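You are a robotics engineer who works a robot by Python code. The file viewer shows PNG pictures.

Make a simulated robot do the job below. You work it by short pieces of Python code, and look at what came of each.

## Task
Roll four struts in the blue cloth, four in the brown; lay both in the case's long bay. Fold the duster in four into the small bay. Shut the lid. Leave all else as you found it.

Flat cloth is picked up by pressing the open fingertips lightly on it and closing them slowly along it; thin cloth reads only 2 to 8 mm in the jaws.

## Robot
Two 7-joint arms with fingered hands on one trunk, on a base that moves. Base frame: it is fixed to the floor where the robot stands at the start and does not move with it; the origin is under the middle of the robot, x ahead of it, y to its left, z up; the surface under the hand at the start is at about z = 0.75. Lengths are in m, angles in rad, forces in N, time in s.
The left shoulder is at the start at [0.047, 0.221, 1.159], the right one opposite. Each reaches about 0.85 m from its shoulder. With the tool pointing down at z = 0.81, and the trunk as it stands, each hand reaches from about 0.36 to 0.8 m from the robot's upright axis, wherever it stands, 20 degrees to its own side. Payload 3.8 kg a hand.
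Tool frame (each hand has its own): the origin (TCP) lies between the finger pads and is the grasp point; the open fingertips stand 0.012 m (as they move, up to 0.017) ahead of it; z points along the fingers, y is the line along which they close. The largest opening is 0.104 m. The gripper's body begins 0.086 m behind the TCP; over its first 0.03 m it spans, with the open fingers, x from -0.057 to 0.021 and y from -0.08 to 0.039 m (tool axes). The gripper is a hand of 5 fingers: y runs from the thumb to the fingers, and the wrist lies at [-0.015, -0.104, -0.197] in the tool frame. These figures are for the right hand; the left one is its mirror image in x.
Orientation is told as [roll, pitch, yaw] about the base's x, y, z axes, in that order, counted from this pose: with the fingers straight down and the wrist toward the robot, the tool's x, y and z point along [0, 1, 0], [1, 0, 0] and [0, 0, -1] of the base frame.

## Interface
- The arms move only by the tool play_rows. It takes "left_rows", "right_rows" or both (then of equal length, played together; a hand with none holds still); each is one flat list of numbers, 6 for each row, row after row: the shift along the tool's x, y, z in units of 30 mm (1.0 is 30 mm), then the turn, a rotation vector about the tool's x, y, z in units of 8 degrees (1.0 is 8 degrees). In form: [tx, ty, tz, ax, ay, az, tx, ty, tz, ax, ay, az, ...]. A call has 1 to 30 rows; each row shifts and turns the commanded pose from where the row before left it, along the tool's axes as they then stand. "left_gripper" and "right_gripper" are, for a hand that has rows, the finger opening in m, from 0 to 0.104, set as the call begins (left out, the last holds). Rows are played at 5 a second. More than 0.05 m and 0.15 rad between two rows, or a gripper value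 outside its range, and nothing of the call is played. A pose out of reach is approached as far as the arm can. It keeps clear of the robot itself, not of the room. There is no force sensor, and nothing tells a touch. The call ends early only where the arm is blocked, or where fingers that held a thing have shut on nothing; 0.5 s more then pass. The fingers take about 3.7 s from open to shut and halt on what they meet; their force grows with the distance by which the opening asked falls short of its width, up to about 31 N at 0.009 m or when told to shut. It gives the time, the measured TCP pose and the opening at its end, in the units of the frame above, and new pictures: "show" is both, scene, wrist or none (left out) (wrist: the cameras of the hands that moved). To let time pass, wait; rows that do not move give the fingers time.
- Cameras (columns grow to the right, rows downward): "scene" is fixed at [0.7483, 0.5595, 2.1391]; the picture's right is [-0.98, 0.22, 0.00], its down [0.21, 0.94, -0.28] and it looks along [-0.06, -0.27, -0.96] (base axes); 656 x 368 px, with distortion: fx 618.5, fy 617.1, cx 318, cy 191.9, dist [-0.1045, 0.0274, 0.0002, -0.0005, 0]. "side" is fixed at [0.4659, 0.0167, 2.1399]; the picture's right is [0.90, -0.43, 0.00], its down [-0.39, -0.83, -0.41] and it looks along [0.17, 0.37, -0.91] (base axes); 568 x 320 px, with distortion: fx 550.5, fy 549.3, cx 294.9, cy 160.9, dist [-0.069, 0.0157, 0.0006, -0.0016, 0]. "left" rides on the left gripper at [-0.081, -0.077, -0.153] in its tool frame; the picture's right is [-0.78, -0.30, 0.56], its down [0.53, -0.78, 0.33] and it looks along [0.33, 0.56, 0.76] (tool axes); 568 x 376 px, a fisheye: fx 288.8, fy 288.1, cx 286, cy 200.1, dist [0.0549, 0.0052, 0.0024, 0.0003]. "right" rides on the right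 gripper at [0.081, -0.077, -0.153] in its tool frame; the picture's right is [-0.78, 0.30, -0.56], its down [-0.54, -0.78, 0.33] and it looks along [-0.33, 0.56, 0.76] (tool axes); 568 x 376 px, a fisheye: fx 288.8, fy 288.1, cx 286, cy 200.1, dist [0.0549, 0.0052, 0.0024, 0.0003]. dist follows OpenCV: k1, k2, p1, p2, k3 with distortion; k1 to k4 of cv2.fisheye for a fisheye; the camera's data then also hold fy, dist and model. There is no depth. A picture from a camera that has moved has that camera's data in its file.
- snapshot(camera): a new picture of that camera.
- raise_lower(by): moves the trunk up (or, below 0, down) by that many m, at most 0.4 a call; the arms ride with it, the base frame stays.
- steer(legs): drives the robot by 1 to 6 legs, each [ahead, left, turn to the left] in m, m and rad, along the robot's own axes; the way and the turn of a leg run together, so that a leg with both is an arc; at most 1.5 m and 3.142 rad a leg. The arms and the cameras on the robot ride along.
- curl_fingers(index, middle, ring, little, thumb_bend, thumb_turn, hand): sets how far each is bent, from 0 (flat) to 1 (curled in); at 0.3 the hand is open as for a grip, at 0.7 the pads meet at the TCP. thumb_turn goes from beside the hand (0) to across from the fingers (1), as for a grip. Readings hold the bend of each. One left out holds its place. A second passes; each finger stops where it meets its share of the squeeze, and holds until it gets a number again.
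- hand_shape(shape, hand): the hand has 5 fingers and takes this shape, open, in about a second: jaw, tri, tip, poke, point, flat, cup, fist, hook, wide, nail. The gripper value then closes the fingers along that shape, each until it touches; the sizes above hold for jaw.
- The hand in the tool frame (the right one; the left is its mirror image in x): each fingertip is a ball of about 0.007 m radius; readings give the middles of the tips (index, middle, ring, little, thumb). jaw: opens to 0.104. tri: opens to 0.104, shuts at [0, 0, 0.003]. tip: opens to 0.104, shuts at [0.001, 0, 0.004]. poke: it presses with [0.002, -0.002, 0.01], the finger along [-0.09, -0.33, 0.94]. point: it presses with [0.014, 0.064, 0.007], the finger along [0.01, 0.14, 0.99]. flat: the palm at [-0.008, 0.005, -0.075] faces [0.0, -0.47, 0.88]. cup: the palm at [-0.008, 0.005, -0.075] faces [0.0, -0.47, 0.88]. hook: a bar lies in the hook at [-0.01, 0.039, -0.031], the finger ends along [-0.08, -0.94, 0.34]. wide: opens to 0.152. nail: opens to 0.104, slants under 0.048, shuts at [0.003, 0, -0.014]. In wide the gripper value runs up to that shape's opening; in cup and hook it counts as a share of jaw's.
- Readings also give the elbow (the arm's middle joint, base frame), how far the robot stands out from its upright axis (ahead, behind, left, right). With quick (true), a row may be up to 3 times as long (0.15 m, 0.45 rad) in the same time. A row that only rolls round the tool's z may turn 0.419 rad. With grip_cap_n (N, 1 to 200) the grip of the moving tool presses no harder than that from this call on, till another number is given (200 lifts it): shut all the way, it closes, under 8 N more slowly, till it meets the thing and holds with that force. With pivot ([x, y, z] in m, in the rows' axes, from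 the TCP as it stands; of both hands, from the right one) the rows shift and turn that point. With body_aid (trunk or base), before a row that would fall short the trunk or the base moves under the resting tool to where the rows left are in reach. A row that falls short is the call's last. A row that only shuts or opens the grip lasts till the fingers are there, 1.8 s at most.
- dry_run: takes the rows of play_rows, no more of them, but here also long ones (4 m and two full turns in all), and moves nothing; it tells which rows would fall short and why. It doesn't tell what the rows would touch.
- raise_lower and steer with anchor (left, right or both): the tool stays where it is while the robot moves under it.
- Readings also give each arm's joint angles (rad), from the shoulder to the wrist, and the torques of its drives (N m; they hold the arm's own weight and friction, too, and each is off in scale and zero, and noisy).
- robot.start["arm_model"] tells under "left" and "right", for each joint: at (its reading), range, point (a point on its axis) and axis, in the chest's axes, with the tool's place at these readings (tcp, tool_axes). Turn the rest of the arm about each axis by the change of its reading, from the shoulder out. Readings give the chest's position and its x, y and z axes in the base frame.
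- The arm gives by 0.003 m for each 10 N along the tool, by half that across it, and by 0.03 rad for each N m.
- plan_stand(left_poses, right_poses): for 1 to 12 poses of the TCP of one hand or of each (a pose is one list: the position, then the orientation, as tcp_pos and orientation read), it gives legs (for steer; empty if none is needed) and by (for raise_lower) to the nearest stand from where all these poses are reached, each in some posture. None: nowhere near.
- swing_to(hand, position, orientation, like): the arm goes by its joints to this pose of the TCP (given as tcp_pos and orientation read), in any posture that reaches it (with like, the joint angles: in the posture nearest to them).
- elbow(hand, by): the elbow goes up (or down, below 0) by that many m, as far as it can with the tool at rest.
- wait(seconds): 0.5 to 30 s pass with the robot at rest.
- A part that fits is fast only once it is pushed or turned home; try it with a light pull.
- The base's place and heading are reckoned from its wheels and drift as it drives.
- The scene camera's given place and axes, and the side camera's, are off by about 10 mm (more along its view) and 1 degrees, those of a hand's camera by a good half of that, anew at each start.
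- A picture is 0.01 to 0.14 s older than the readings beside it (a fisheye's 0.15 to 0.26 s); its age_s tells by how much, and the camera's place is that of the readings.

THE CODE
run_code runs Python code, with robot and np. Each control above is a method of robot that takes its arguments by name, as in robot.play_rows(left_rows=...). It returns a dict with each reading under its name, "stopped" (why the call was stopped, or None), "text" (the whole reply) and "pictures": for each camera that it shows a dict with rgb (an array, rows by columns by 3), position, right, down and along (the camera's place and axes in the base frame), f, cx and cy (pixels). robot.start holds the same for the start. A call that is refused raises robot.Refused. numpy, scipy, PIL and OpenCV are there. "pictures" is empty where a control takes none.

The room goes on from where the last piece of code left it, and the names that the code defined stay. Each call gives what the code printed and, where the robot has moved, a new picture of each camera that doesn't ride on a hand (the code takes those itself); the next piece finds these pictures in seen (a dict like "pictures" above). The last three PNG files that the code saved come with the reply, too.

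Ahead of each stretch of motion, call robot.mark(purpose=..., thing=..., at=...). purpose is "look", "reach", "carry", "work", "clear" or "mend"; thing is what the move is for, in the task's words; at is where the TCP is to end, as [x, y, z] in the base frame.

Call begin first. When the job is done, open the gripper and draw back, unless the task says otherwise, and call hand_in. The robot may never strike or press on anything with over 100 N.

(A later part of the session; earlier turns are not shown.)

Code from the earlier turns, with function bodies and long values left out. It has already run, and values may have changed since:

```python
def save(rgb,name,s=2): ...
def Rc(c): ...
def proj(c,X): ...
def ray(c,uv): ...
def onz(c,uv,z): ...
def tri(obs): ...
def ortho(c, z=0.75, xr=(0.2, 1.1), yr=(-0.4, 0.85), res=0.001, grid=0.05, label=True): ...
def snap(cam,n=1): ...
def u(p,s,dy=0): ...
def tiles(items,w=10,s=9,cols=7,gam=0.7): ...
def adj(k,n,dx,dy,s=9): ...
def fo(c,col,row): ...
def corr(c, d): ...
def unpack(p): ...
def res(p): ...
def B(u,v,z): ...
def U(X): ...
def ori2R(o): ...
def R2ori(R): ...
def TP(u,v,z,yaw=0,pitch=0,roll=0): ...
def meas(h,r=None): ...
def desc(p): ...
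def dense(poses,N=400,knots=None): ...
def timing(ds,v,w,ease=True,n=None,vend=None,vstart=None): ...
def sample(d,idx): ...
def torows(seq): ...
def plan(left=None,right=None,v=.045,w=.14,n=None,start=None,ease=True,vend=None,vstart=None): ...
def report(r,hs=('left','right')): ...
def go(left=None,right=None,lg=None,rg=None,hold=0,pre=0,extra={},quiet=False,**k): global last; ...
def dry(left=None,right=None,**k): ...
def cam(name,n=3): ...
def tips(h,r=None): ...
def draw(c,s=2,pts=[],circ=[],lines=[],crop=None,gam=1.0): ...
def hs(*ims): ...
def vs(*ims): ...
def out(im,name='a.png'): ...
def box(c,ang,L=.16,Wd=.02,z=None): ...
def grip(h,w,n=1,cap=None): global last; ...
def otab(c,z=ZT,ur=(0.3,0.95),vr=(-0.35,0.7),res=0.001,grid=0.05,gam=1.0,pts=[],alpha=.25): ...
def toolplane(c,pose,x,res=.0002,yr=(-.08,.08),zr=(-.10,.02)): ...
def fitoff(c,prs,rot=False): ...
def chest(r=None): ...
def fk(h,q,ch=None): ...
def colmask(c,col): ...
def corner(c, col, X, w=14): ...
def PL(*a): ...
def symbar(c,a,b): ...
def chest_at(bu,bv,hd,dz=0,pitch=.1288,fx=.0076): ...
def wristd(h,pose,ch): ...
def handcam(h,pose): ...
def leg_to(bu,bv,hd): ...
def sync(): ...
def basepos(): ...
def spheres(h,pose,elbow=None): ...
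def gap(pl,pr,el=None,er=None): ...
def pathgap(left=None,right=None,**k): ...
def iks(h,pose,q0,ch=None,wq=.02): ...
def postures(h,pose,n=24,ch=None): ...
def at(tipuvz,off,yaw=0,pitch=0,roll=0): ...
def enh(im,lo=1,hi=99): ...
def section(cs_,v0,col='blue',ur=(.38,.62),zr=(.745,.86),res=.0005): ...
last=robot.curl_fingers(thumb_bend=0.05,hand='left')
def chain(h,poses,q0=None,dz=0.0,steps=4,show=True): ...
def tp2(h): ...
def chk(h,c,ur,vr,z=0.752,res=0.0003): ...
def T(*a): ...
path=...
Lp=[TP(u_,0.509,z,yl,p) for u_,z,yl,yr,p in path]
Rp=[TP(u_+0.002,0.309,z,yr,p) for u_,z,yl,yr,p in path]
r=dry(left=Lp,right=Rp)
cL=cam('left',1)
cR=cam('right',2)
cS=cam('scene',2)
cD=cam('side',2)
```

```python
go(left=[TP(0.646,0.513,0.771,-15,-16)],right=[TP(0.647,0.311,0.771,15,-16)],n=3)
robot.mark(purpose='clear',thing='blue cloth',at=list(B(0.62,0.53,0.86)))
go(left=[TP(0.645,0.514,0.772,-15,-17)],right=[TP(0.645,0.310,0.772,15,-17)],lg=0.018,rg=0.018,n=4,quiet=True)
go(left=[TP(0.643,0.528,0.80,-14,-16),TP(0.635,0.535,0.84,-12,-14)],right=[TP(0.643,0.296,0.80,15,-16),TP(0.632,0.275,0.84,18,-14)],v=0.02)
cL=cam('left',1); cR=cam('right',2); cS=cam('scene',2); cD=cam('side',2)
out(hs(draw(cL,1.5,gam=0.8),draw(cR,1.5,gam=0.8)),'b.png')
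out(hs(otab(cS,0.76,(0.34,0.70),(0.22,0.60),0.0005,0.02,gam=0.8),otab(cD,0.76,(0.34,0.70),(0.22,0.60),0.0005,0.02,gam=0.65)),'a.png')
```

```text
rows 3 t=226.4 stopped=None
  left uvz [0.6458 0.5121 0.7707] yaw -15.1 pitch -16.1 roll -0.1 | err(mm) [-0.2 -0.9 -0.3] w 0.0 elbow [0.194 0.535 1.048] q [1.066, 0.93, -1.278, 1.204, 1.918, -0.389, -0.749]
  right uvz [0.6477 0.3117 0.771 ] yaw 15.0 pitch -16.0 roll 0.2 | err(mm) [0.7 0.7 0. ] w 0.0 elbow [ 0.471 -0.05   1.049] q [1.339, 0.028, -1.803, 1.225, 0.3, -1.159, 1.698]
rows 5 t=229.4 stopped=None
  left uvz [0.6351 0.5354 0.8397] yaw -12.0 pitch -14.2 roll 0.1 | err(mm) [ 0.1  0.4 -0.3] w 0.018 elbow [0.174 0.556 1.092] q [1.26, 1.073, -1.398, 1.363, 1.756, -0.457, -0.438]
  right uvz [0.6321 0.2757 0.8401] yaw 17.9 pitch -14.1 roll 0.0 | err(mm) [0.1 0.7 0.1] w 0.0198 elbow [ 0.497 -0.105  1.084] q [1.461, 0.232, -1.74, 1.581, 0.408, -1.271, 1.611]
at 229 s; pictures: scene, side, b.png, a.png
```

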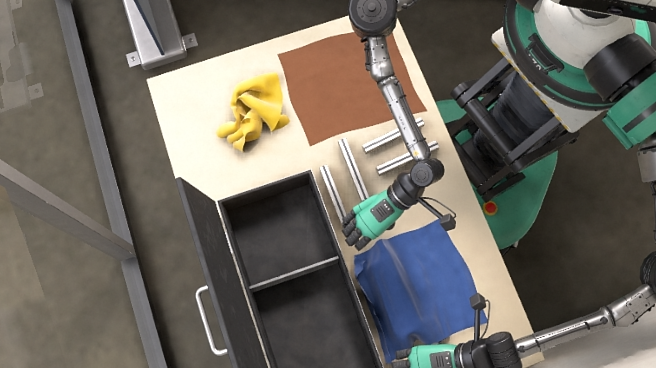

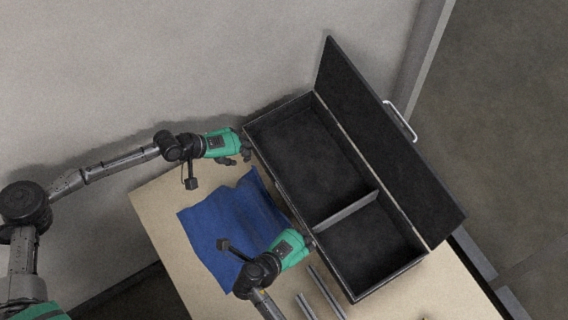

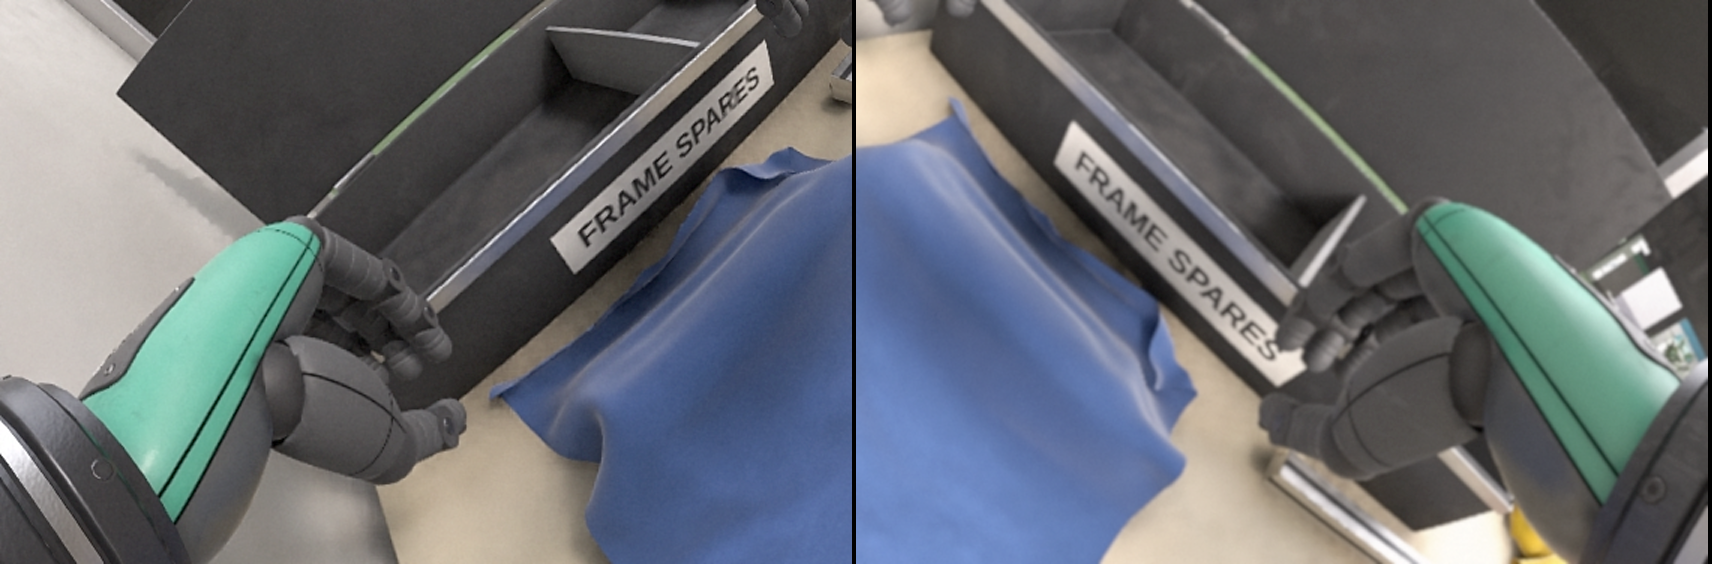

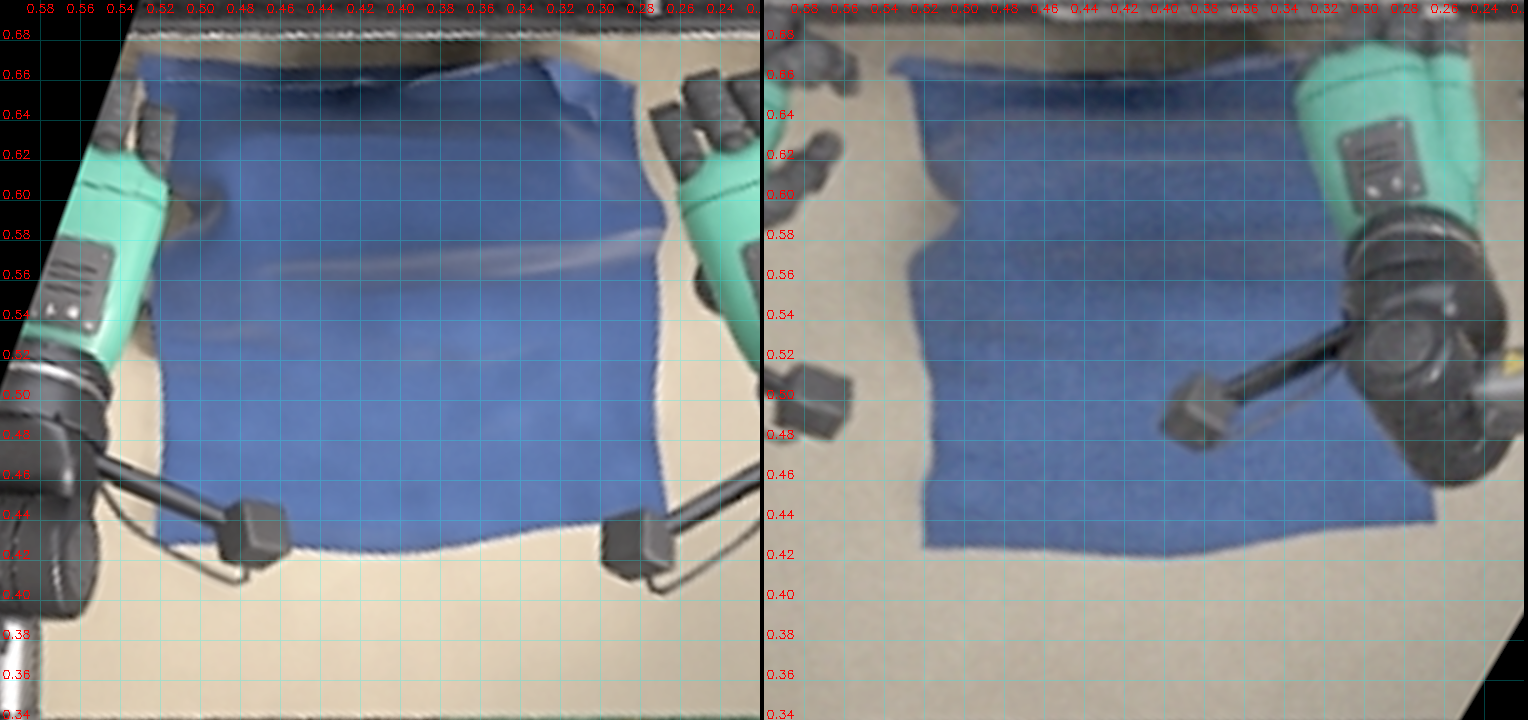

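```python
robot.mark(purpose='work',thing='blue cloth',at=list(B(0.575,0.395,0.78)))
toff=[0.0,-0.058,0.002]
Lp=[TP(0.618,0.48,0.85,-9,-17),at((0.545,0.41,0.80),toff,-6.5,-20),at((0.538,0.402,0.772),toff,-6.5,-20),at((0.537,0.402,0.7565),toff,-6.5,-20)]
Rp=[TP(0.615,0.22,0.865,22,-10),TP(0.595,0.17,0.875,28,-5),TP(0.585,0.16,0.875,30,-2),TP(0.58,0.16,0.875,30,0)]
print(pathgap(left=Lp,right=Rp)); r=dry(left=Lp,right=Rp); print(r['text'][:40])
assert 'every row' in r['text']
go(left=Lp,right=Rp,lg=0.1,rg=0.034,n=14)
print([U(t).round(4) for t in tips('left')])
go(left=[at((0.514,0.402,0.7565),toff,-6.5,-20)],n=4)
cL=cam('left',1); cR=cam('right',2); cS=cam('scene',3); cD=cam('side',2)
out(hs(draw(cL,1.5,gam=0.8),draw(cR,1.5,gam=0.8)),'b.png')
out(hs(otab(cS,0.76,(0.34,0.70),(0.22,0.60),0.0005,0.02,gam=0.7),otab(cD,0.76,(0.34,0.70),(0.22,0.60),0.0005,0.02,gam=0.6)),'a.png')
```

```text
((0.105, (12, 12)), 4)
8 rows: every row is in reach
left fingertips at the last pose, as now bent (base frame): [[0.561, 0.451, 0.779], [0.561, 0.468, 0.779], [0.561, 0.485, 0.784], [0.558, 0.5, 0.796], [0.53, 0.457, 0.769]]
right fingertips at the last pose, as now bent (base frame): [[0.57, 0.237, 0.872], [0.579, 0.223, 0.872], [0.588, 0.21, 0.876], [0.6, 0.199, 0.888], [0.546, 0.212, 0.873]]
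every row is in reach
left fingertips at
rows 14 t=232.7 stopped=None
  left uvz [0.5903 0.3956 0.7782] yaw -6.4 pitch -19.8 roll -0.2 | err(mm) [-0.1 -0.3 -0. ] w 0.0963 elbow [0.143 0.548 1.043] q [0.878, 1.073, -1.26, 1.812, 0.274, -0.417, 0.983]
  right uvz [0.5806 0.1606 0.8752] yaw 29.9 pitch 0.0 roll 0.0 | err(mm) [0.6 0.6 0.2] w 0.0336 elbow [ 0.496 -0.229  1.126] q [1.588, 0.67, -1.709, 2.03, 0.771, -1.194, 1.302]
[array([0.643 , 0.3845, 0.7951]), array([0.6464, 0.4007, 0.7942]), array([0.647 , 0.4176, 0.7966]), array([0.6407, 0.4328, 0.8134]), array([0.5376, 0.4018, 0.7567])]
rows 4 t=234.0 stopped=None
  left uvz [0.5675 0.3952 0.7778] yaw -6.4 pitch -19.8 roll -0.2 | err(mm) [-0.  -0.7 -0.4] w 0.0996 elbow [0.124 0.552 1.048] q [0.805, 1.133, -1.22, 1.888, 0.208, -0.421, 1.037]
at 234 s; pictures: scene, side, b.png, a.png
```

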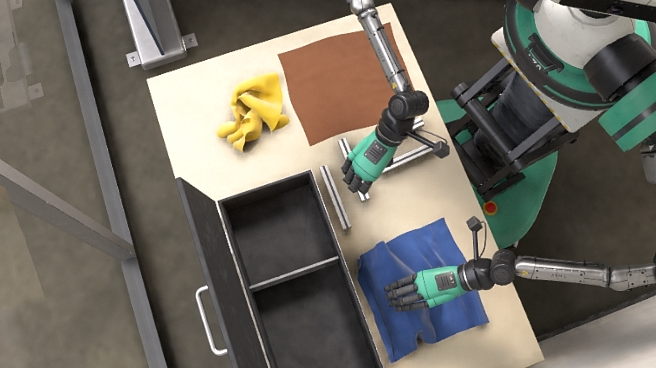

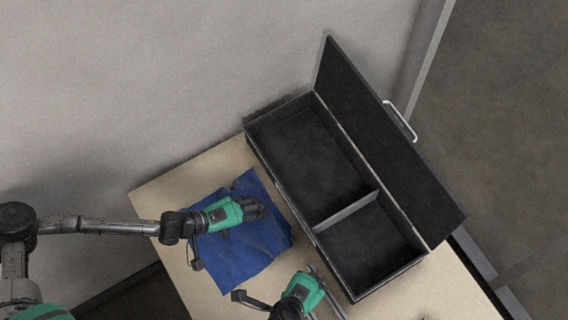

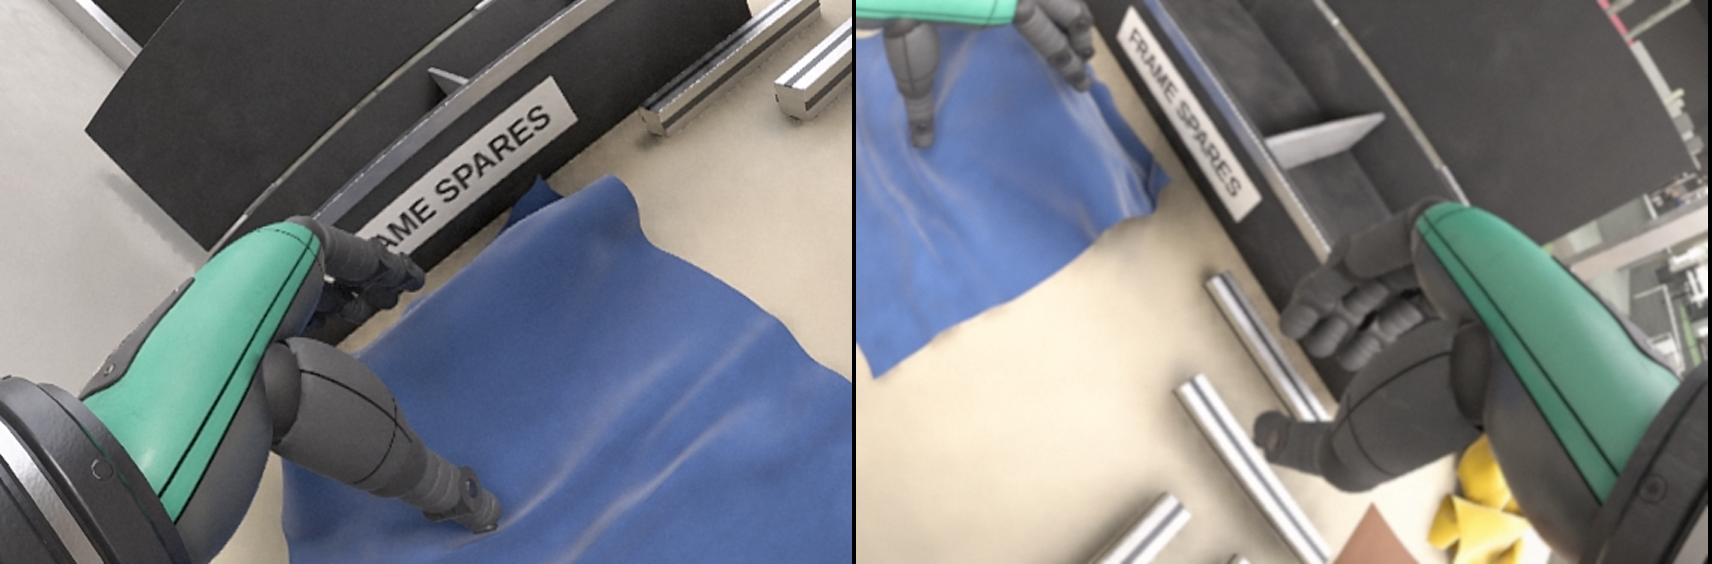

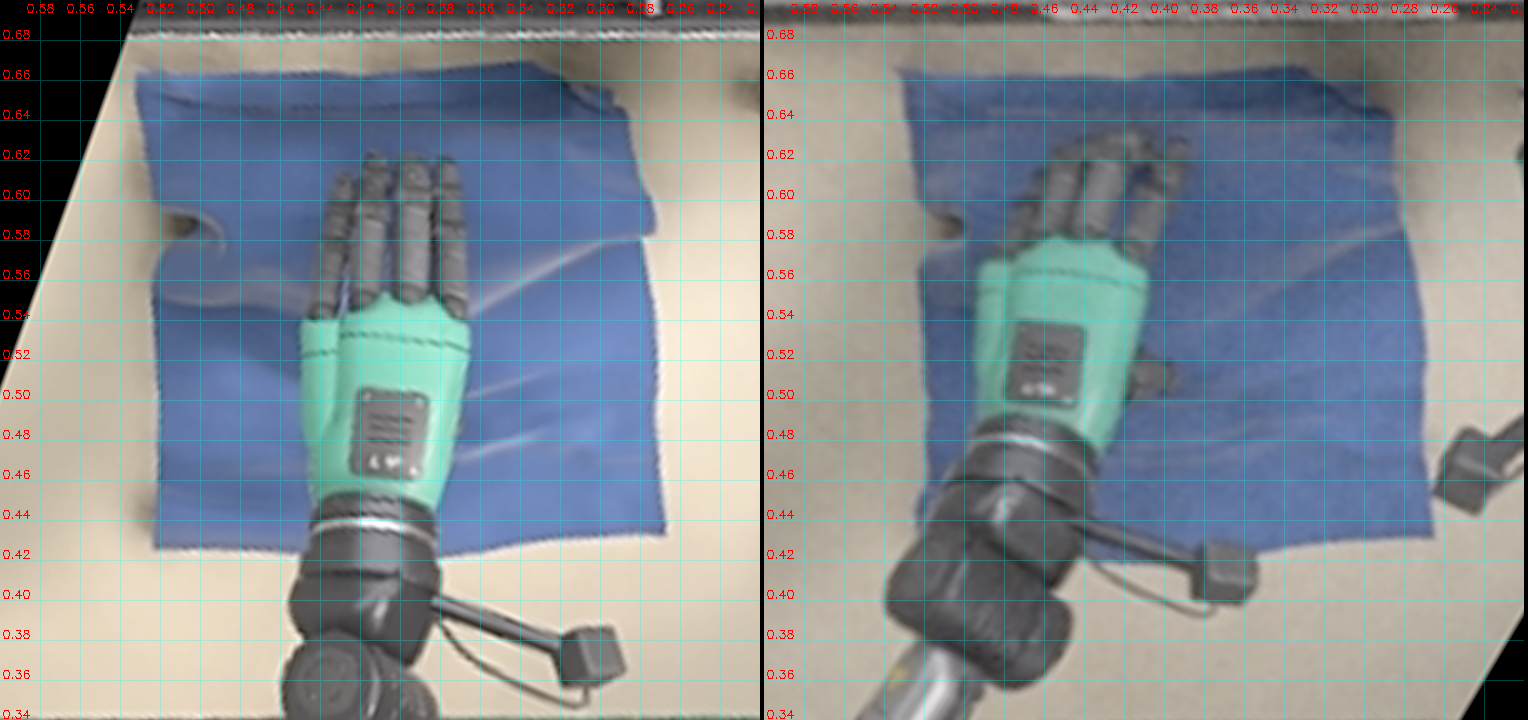

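```python
go(left=[at((0.509,0.402,0.755),toff,-6.5,-25),at((0.495,0.402,0.755),toff,-6.5,-27)],n=5)
print([U(t).round(4) for t in tips('left')])
cL=cam('left',1); cR=cam('right',2); cS=cam('scene',3); cD=cam('side',2)
out(hs(draw(cL,1.5,gam=0.8),draw(cR,1.5,gam=0.8)),'b.png')
out(hs(otab(cS,0.755,(0.34,0.70),(0.22,0.60),0.0005,0.02,gam=0.7),otab(cD,0.755,(0.34,0.70),(0.22,0.60),0.0005,0.02,gam=0.6)),'a.png')
```

```text
rows 5 t=235.5 stopped=None
  left uvz [0.5457 0.396  0.7846] yaw -6.6 pitch -26.6 roll -0.0 | err(mm) [ 0.3 -0.2  1.5] w 0.0957 elbow [0.086 0.55  1.04 ] q [0.503, 1.183, -0.977, 1.965, -0.178, -0.353, 1.306]
[array([0.596 , 0.385 , 0.8076]), array([0.5995, 0.4012, 0.807 ]), array([0.5999, 0.4182, 0.8093]), array([0.5917, 0.4336, 0.8251]), array([0.4962, 0.4019, 0.7574])]
at 236 s; pictures: scene, side, b.png, a.png
```

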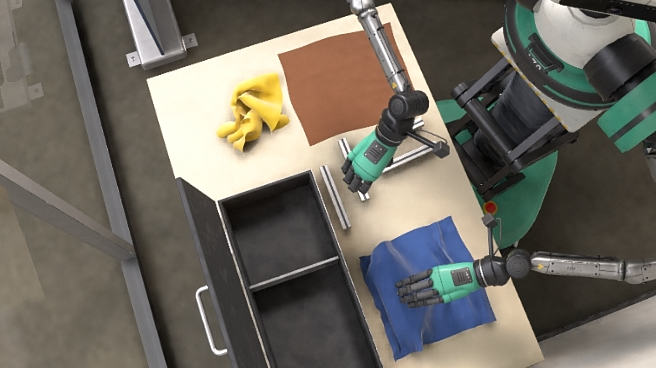

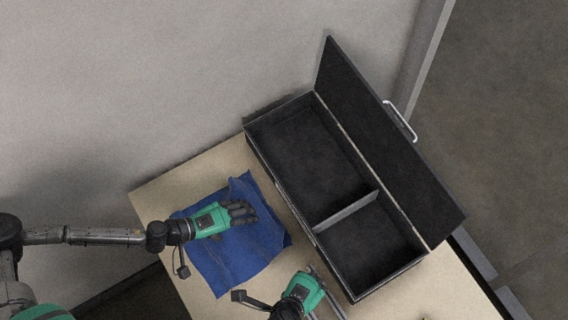

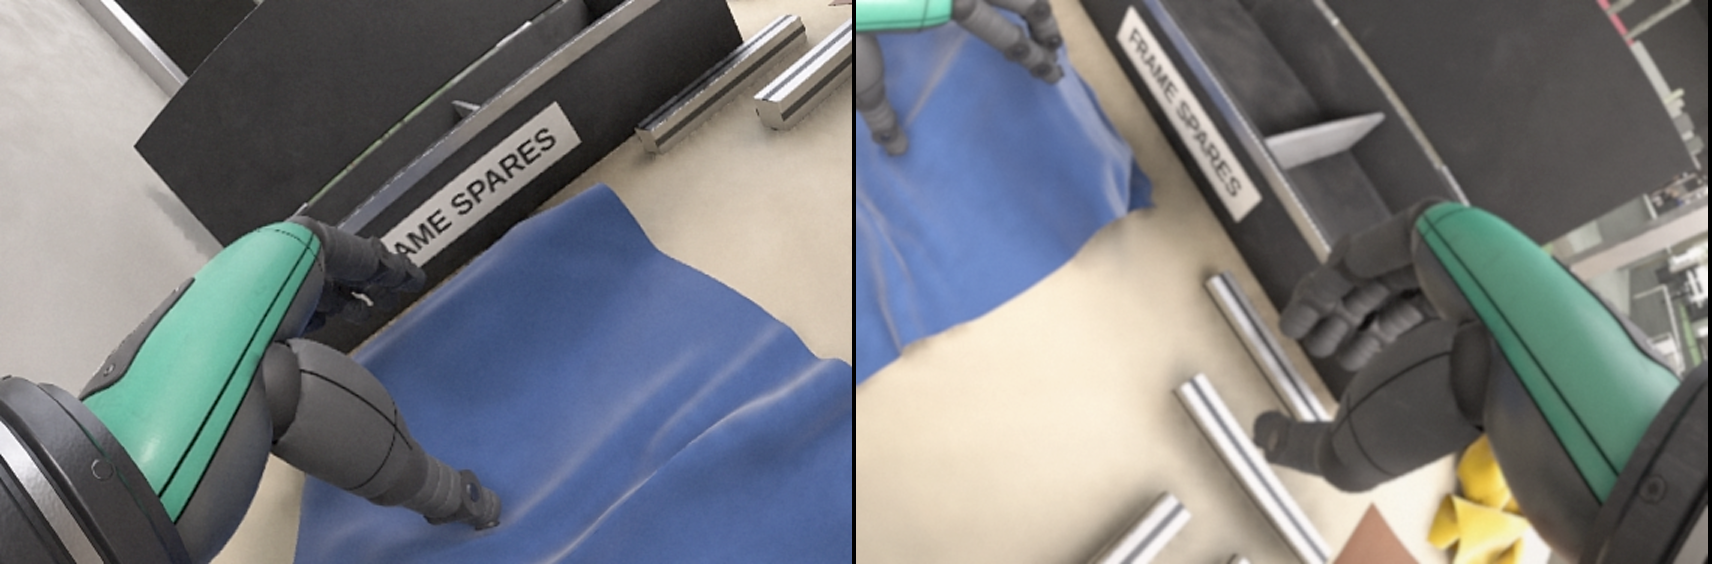

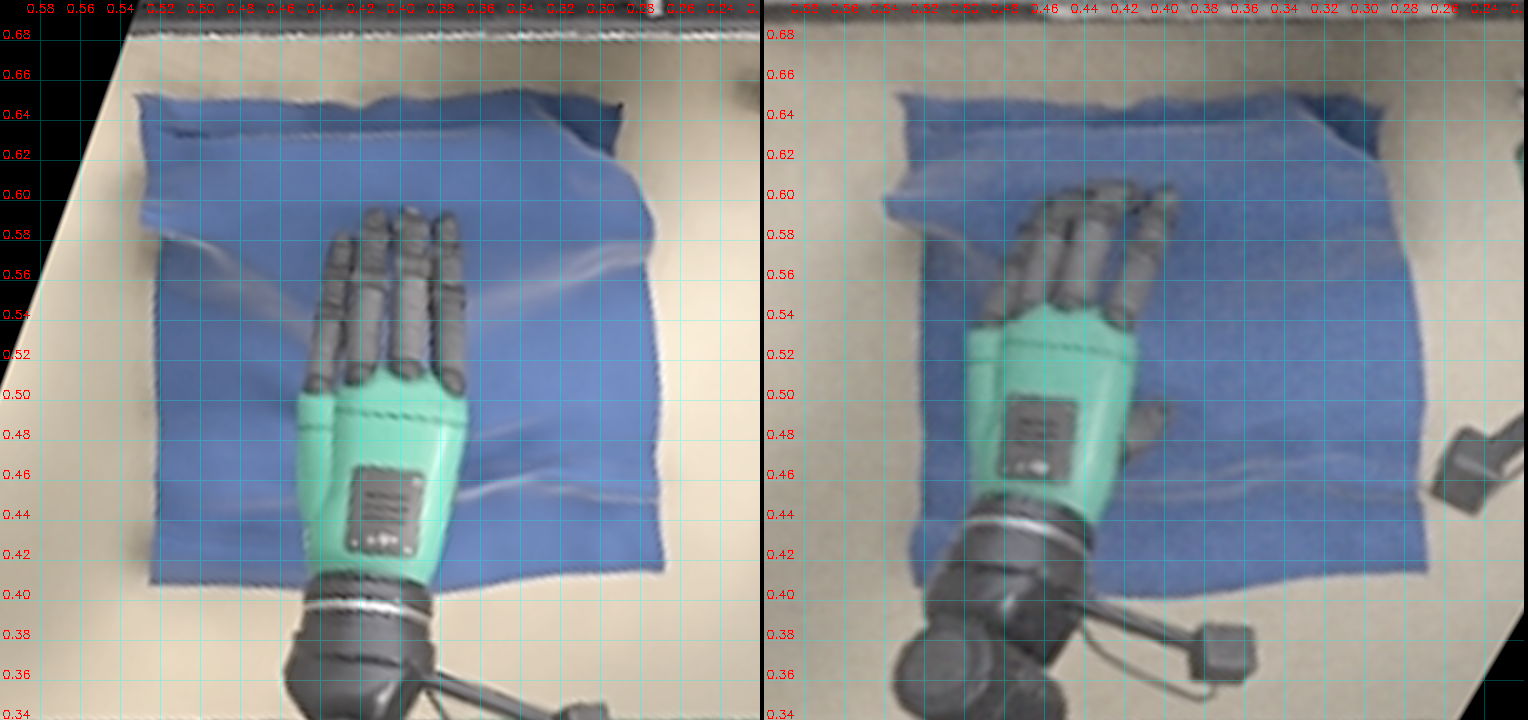

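```python
robot.mark(purpose='reach',thing='struts in the blue cloth',at=list(B(0.601,0.395,0.767)))
P=[TP(0.552,0.396,0.80,-6.5,-20),TP(0.582,0.395,0.80,-6.5,-5),TP(0.588,0.395,0.783,-6.5,2),TP(0.588,0.395,0.7668,-6.5,2)]
r=dry(left=P); assert 'every row' in r['text']
go(left=P,v=0.02,w=0.1)
print([U(t).round(4) for t in tips('left')])
go(left=[TP(0.601,0.395,0.7668,-6.5,1.5)],lg=0.0,n=8,extra={'grip_cap_n':30})
print([U(t).round(4) for t in tips('left')])
cR0=cam('right',2); cL0=cam('left',1)
go(left=[TP(0.600,0.395,0.783,-6.5,1.5)],n=2)
cL=cam('left',1); cR=cam('right',2); cS=cam('scene',2)
out(vs(hs(draw(cL0,1.5,gam=0.8),draw(cR0,3,crop=(0,0,284,188),gam=0.8)),hs(draw(cL,1.5,gam=0.8),draw(cR,3,crop=(0,0,284,188),gam=0.8))),'b.png')
print(last['left_joint torques'])
```

```text
6 rows: every row is in reach
left fingertips at the last pose, as now bent (base frame): [[0.598, 0.45, 0.761], [0.599, 0.467, 0.76], [0.599, 0.484, 0.763], [0.598, 0.499, 0.782], [0.484, 0.456, 0.766]]
rows 7 t=237.7 stopped=None
  left uvz [0.5875 0.3942 0.7665] yaw -6.6 pitch 2.1 roll -0.1 | err(mm) [-0.5 -0.8 -0.3] w 0.096 elbow [0.2   0.538 1.06 ] q [1.157, 0.941, -1.419, 1.667, 0.932, -0.757, 0.51]
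[array([0.6429, 0.3815, 0.7615]), array([0.6455, 0.3989, 0.7608]), array([0.6472, 0.4157, 0.7634]), array([0.6477, 0.4301, 0.7821]), array([0.5299, 0.4007, 0.7669])]
rows 8 t=239.8 stopped=None
  left uvz [0.6013 0.3944 0.7662] yaw -6.6 pitch 1.5 roll -0.2 | err(mm) [ 0.3 -0.6 -0.6] w 0.0585 elbow [0.208 0.533 1.058] q [1.164, 0.906, -1.412, 1.613, 0.948, -0.747, 0.483]
[array([0.6331, 0.3848, 0.7616]), array([0.6354, 0.4019, 0.7599]), array([0.6353, 0.4181, 0.7639]), array([0.6494, 0.4308, 0.7767]), array([0.5592, 0.3983, 0.7648])]
rows 2 t=240.9 stopped=None
  left uvz [0.6001 0.3945 0.7822] yaw -6.6 pitch 1.6 roll -0.2 | err(mm) [ 0.1 -0.5 -0.8] w 0.0504 elbow [0.205 0.536 1.063] q [1.182, 0.923, -1.398, 1.648, 0.963, -0.78, 0.482]
[13.79, 1.69, 7.93, 2.16, -0.23, 0.71, -0.06]
at 241 s; pictures: scene, side, b.png
```

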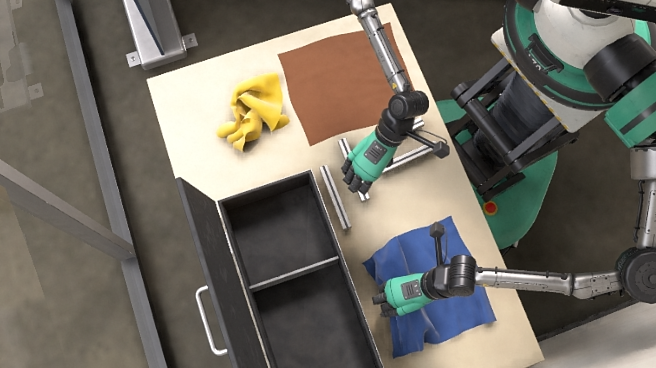

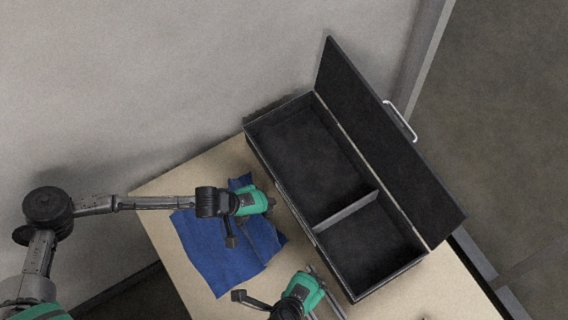

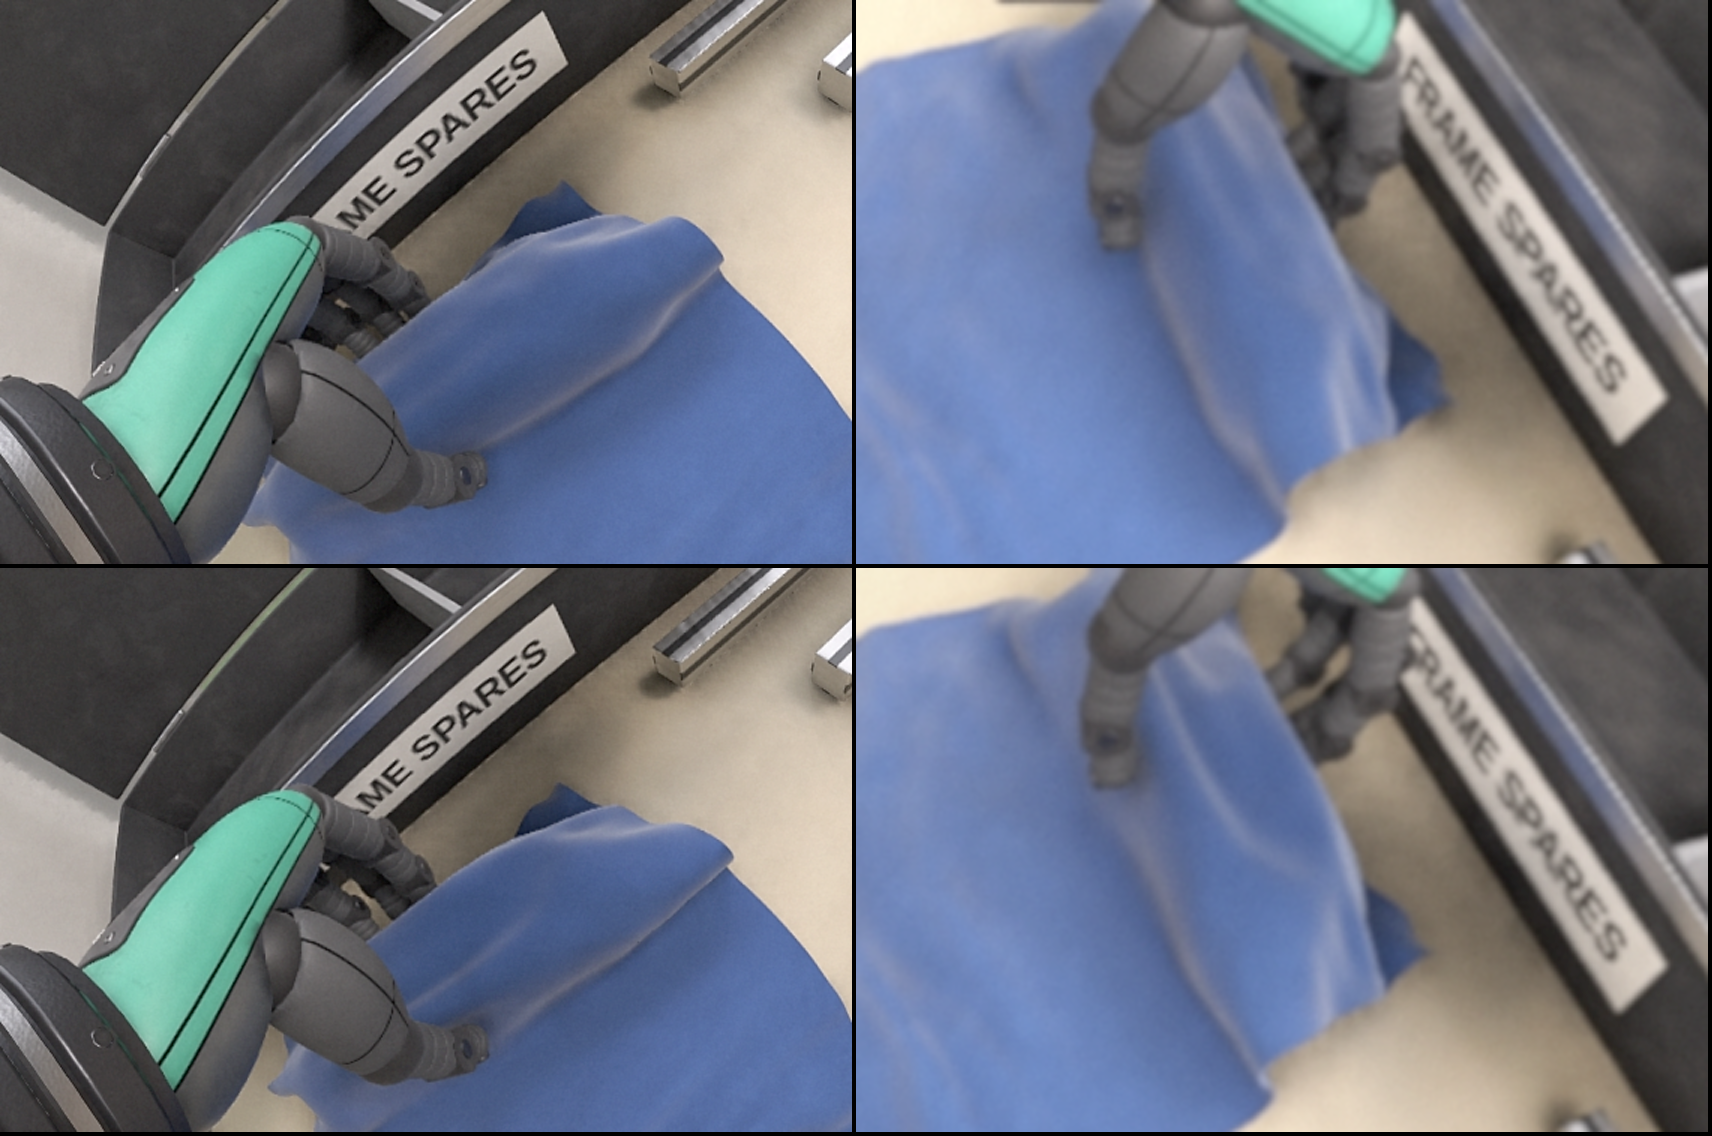

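```python
print([U(t).round(4) for t in tips('left')])
cL=cam('left',2); cR=cam('right',4); cS=cam('scene',4); cD=cam('side',4)
out(hs(draw(cL,3,crop=(150,100,520,376),gam=0.7),draw(cR,4,crop=(0,0,220,200),gam=0.8)),'b.png')
out(hs(draw(cS,6,crop=(345,205,505,368),gam=0.7),draw(cD,6,crop=(160,160,305,305),gam=0.55)),'a.png')
```

```text
[array([0.6195, 0.3864, 0.7781]), array([0.6309, 0.4015, 0.778 ]), array([0.6201, 0.4205, 0.7817]), array([0.6478, 0.4321, 0.7931]), array([0.5572, 0.3996, 0.78  ])]
at 243 s; pictures: b.png, a.png
```

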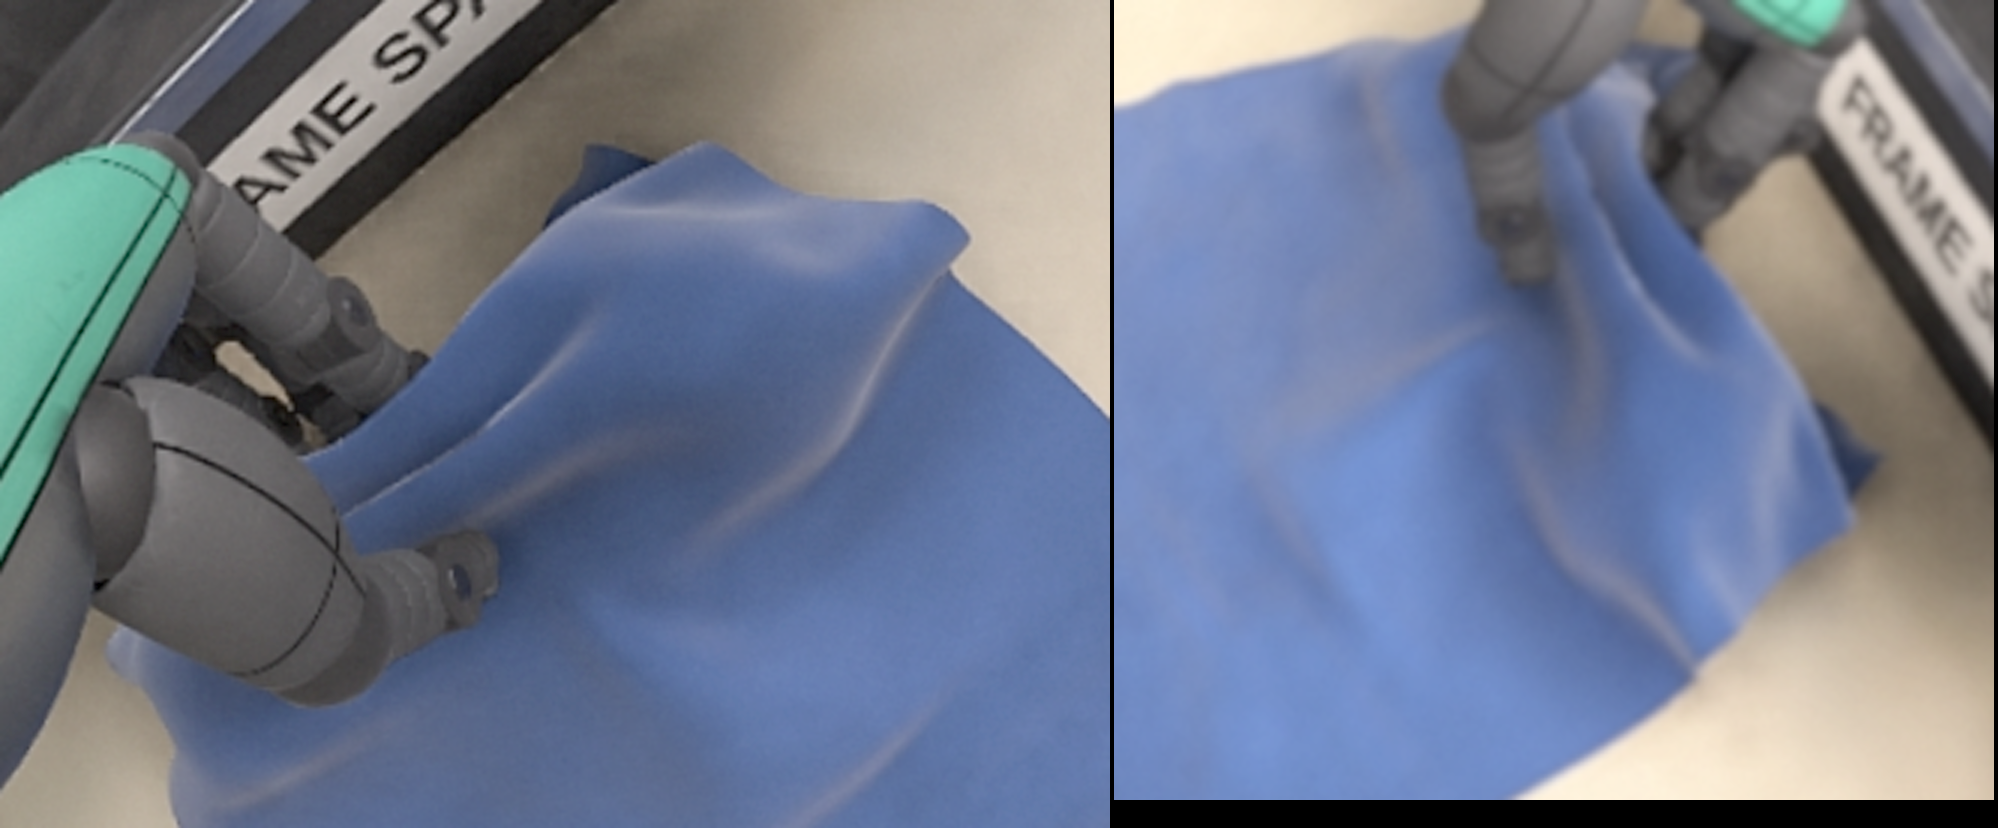

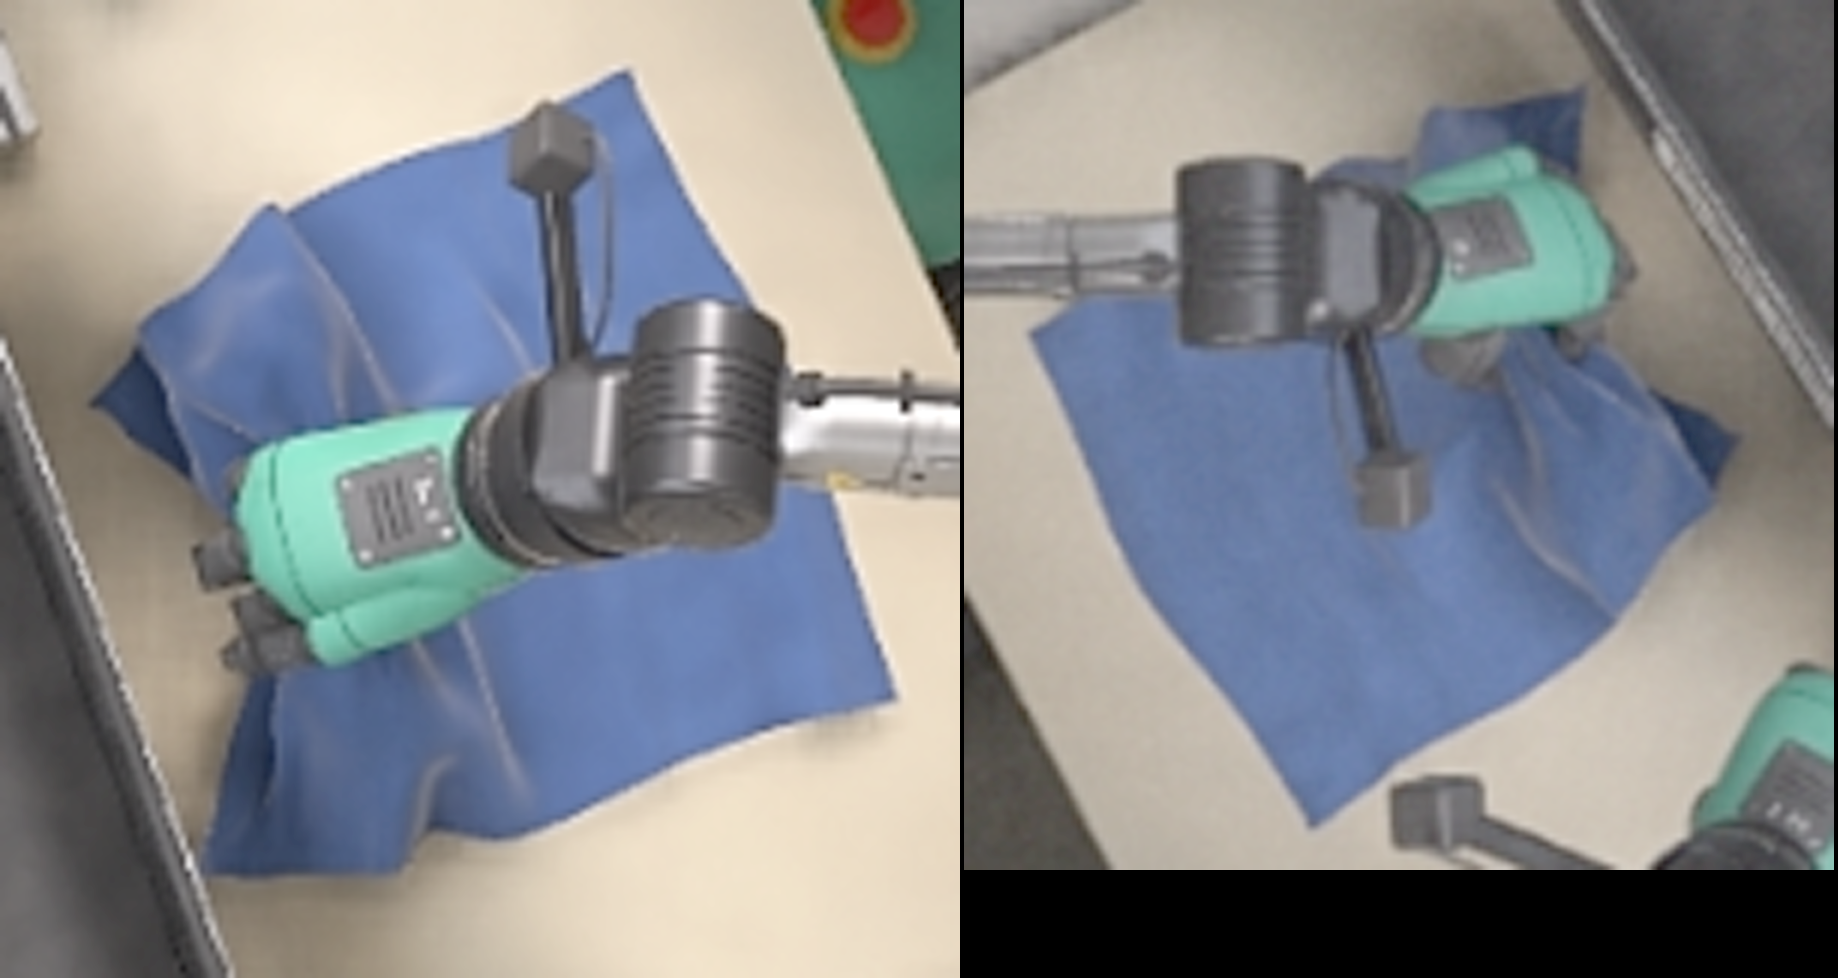

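```python
robot.mark(purpose='mend',thing='struts in the blue cloth',at=list(B(0.596,0.395,0.785)))
go(left=[TP(0.597,0.395,0.783,-6.5,1.0)],lg=0.098,n=10)
print([U(t).round(4) for t in tips('left')])
cL=cam('left',2); cR=cam('right',4); cS=cam('scene',4); cD=cam('side',4)
out(hs(draw(cL,3,crop=(150,100,520,376),gam=0.7),draw(cR,4,crop=(0,0,220,200),gam=0.8)),'b.png')
out(hs(draw(cS,6,crop=(345,205,505,368),gam=0.7),draw(cD,6,crop=(160,160,305,305),gam=0.55)),'a.png')
```

```text
rows 10 t=245.2 stopped=None
  left uvz [0.5975 0.3949 0.7824] yaw -6.6 pitch 1.0 roll 0.2 | err(mm) [ 0.5 -0.1 -0.6] w 0.0954 elbow [0.202 0.538 1.063] q [1.175, 0.937, -1.398, 1.669, 0.939, -0.773, 0.499]
[array([0.6521, 0.3829, 0.7774]), array([0.6541, 0.3997, 0.7774]), array([0.6573, 0.4149, 0.7806]), array([0.6569, 0.431 , 0.8001]), array([0.5403, 0.402 , 0.7809])]
at 245 s; pictures: scene, side, b.png, a.png
```

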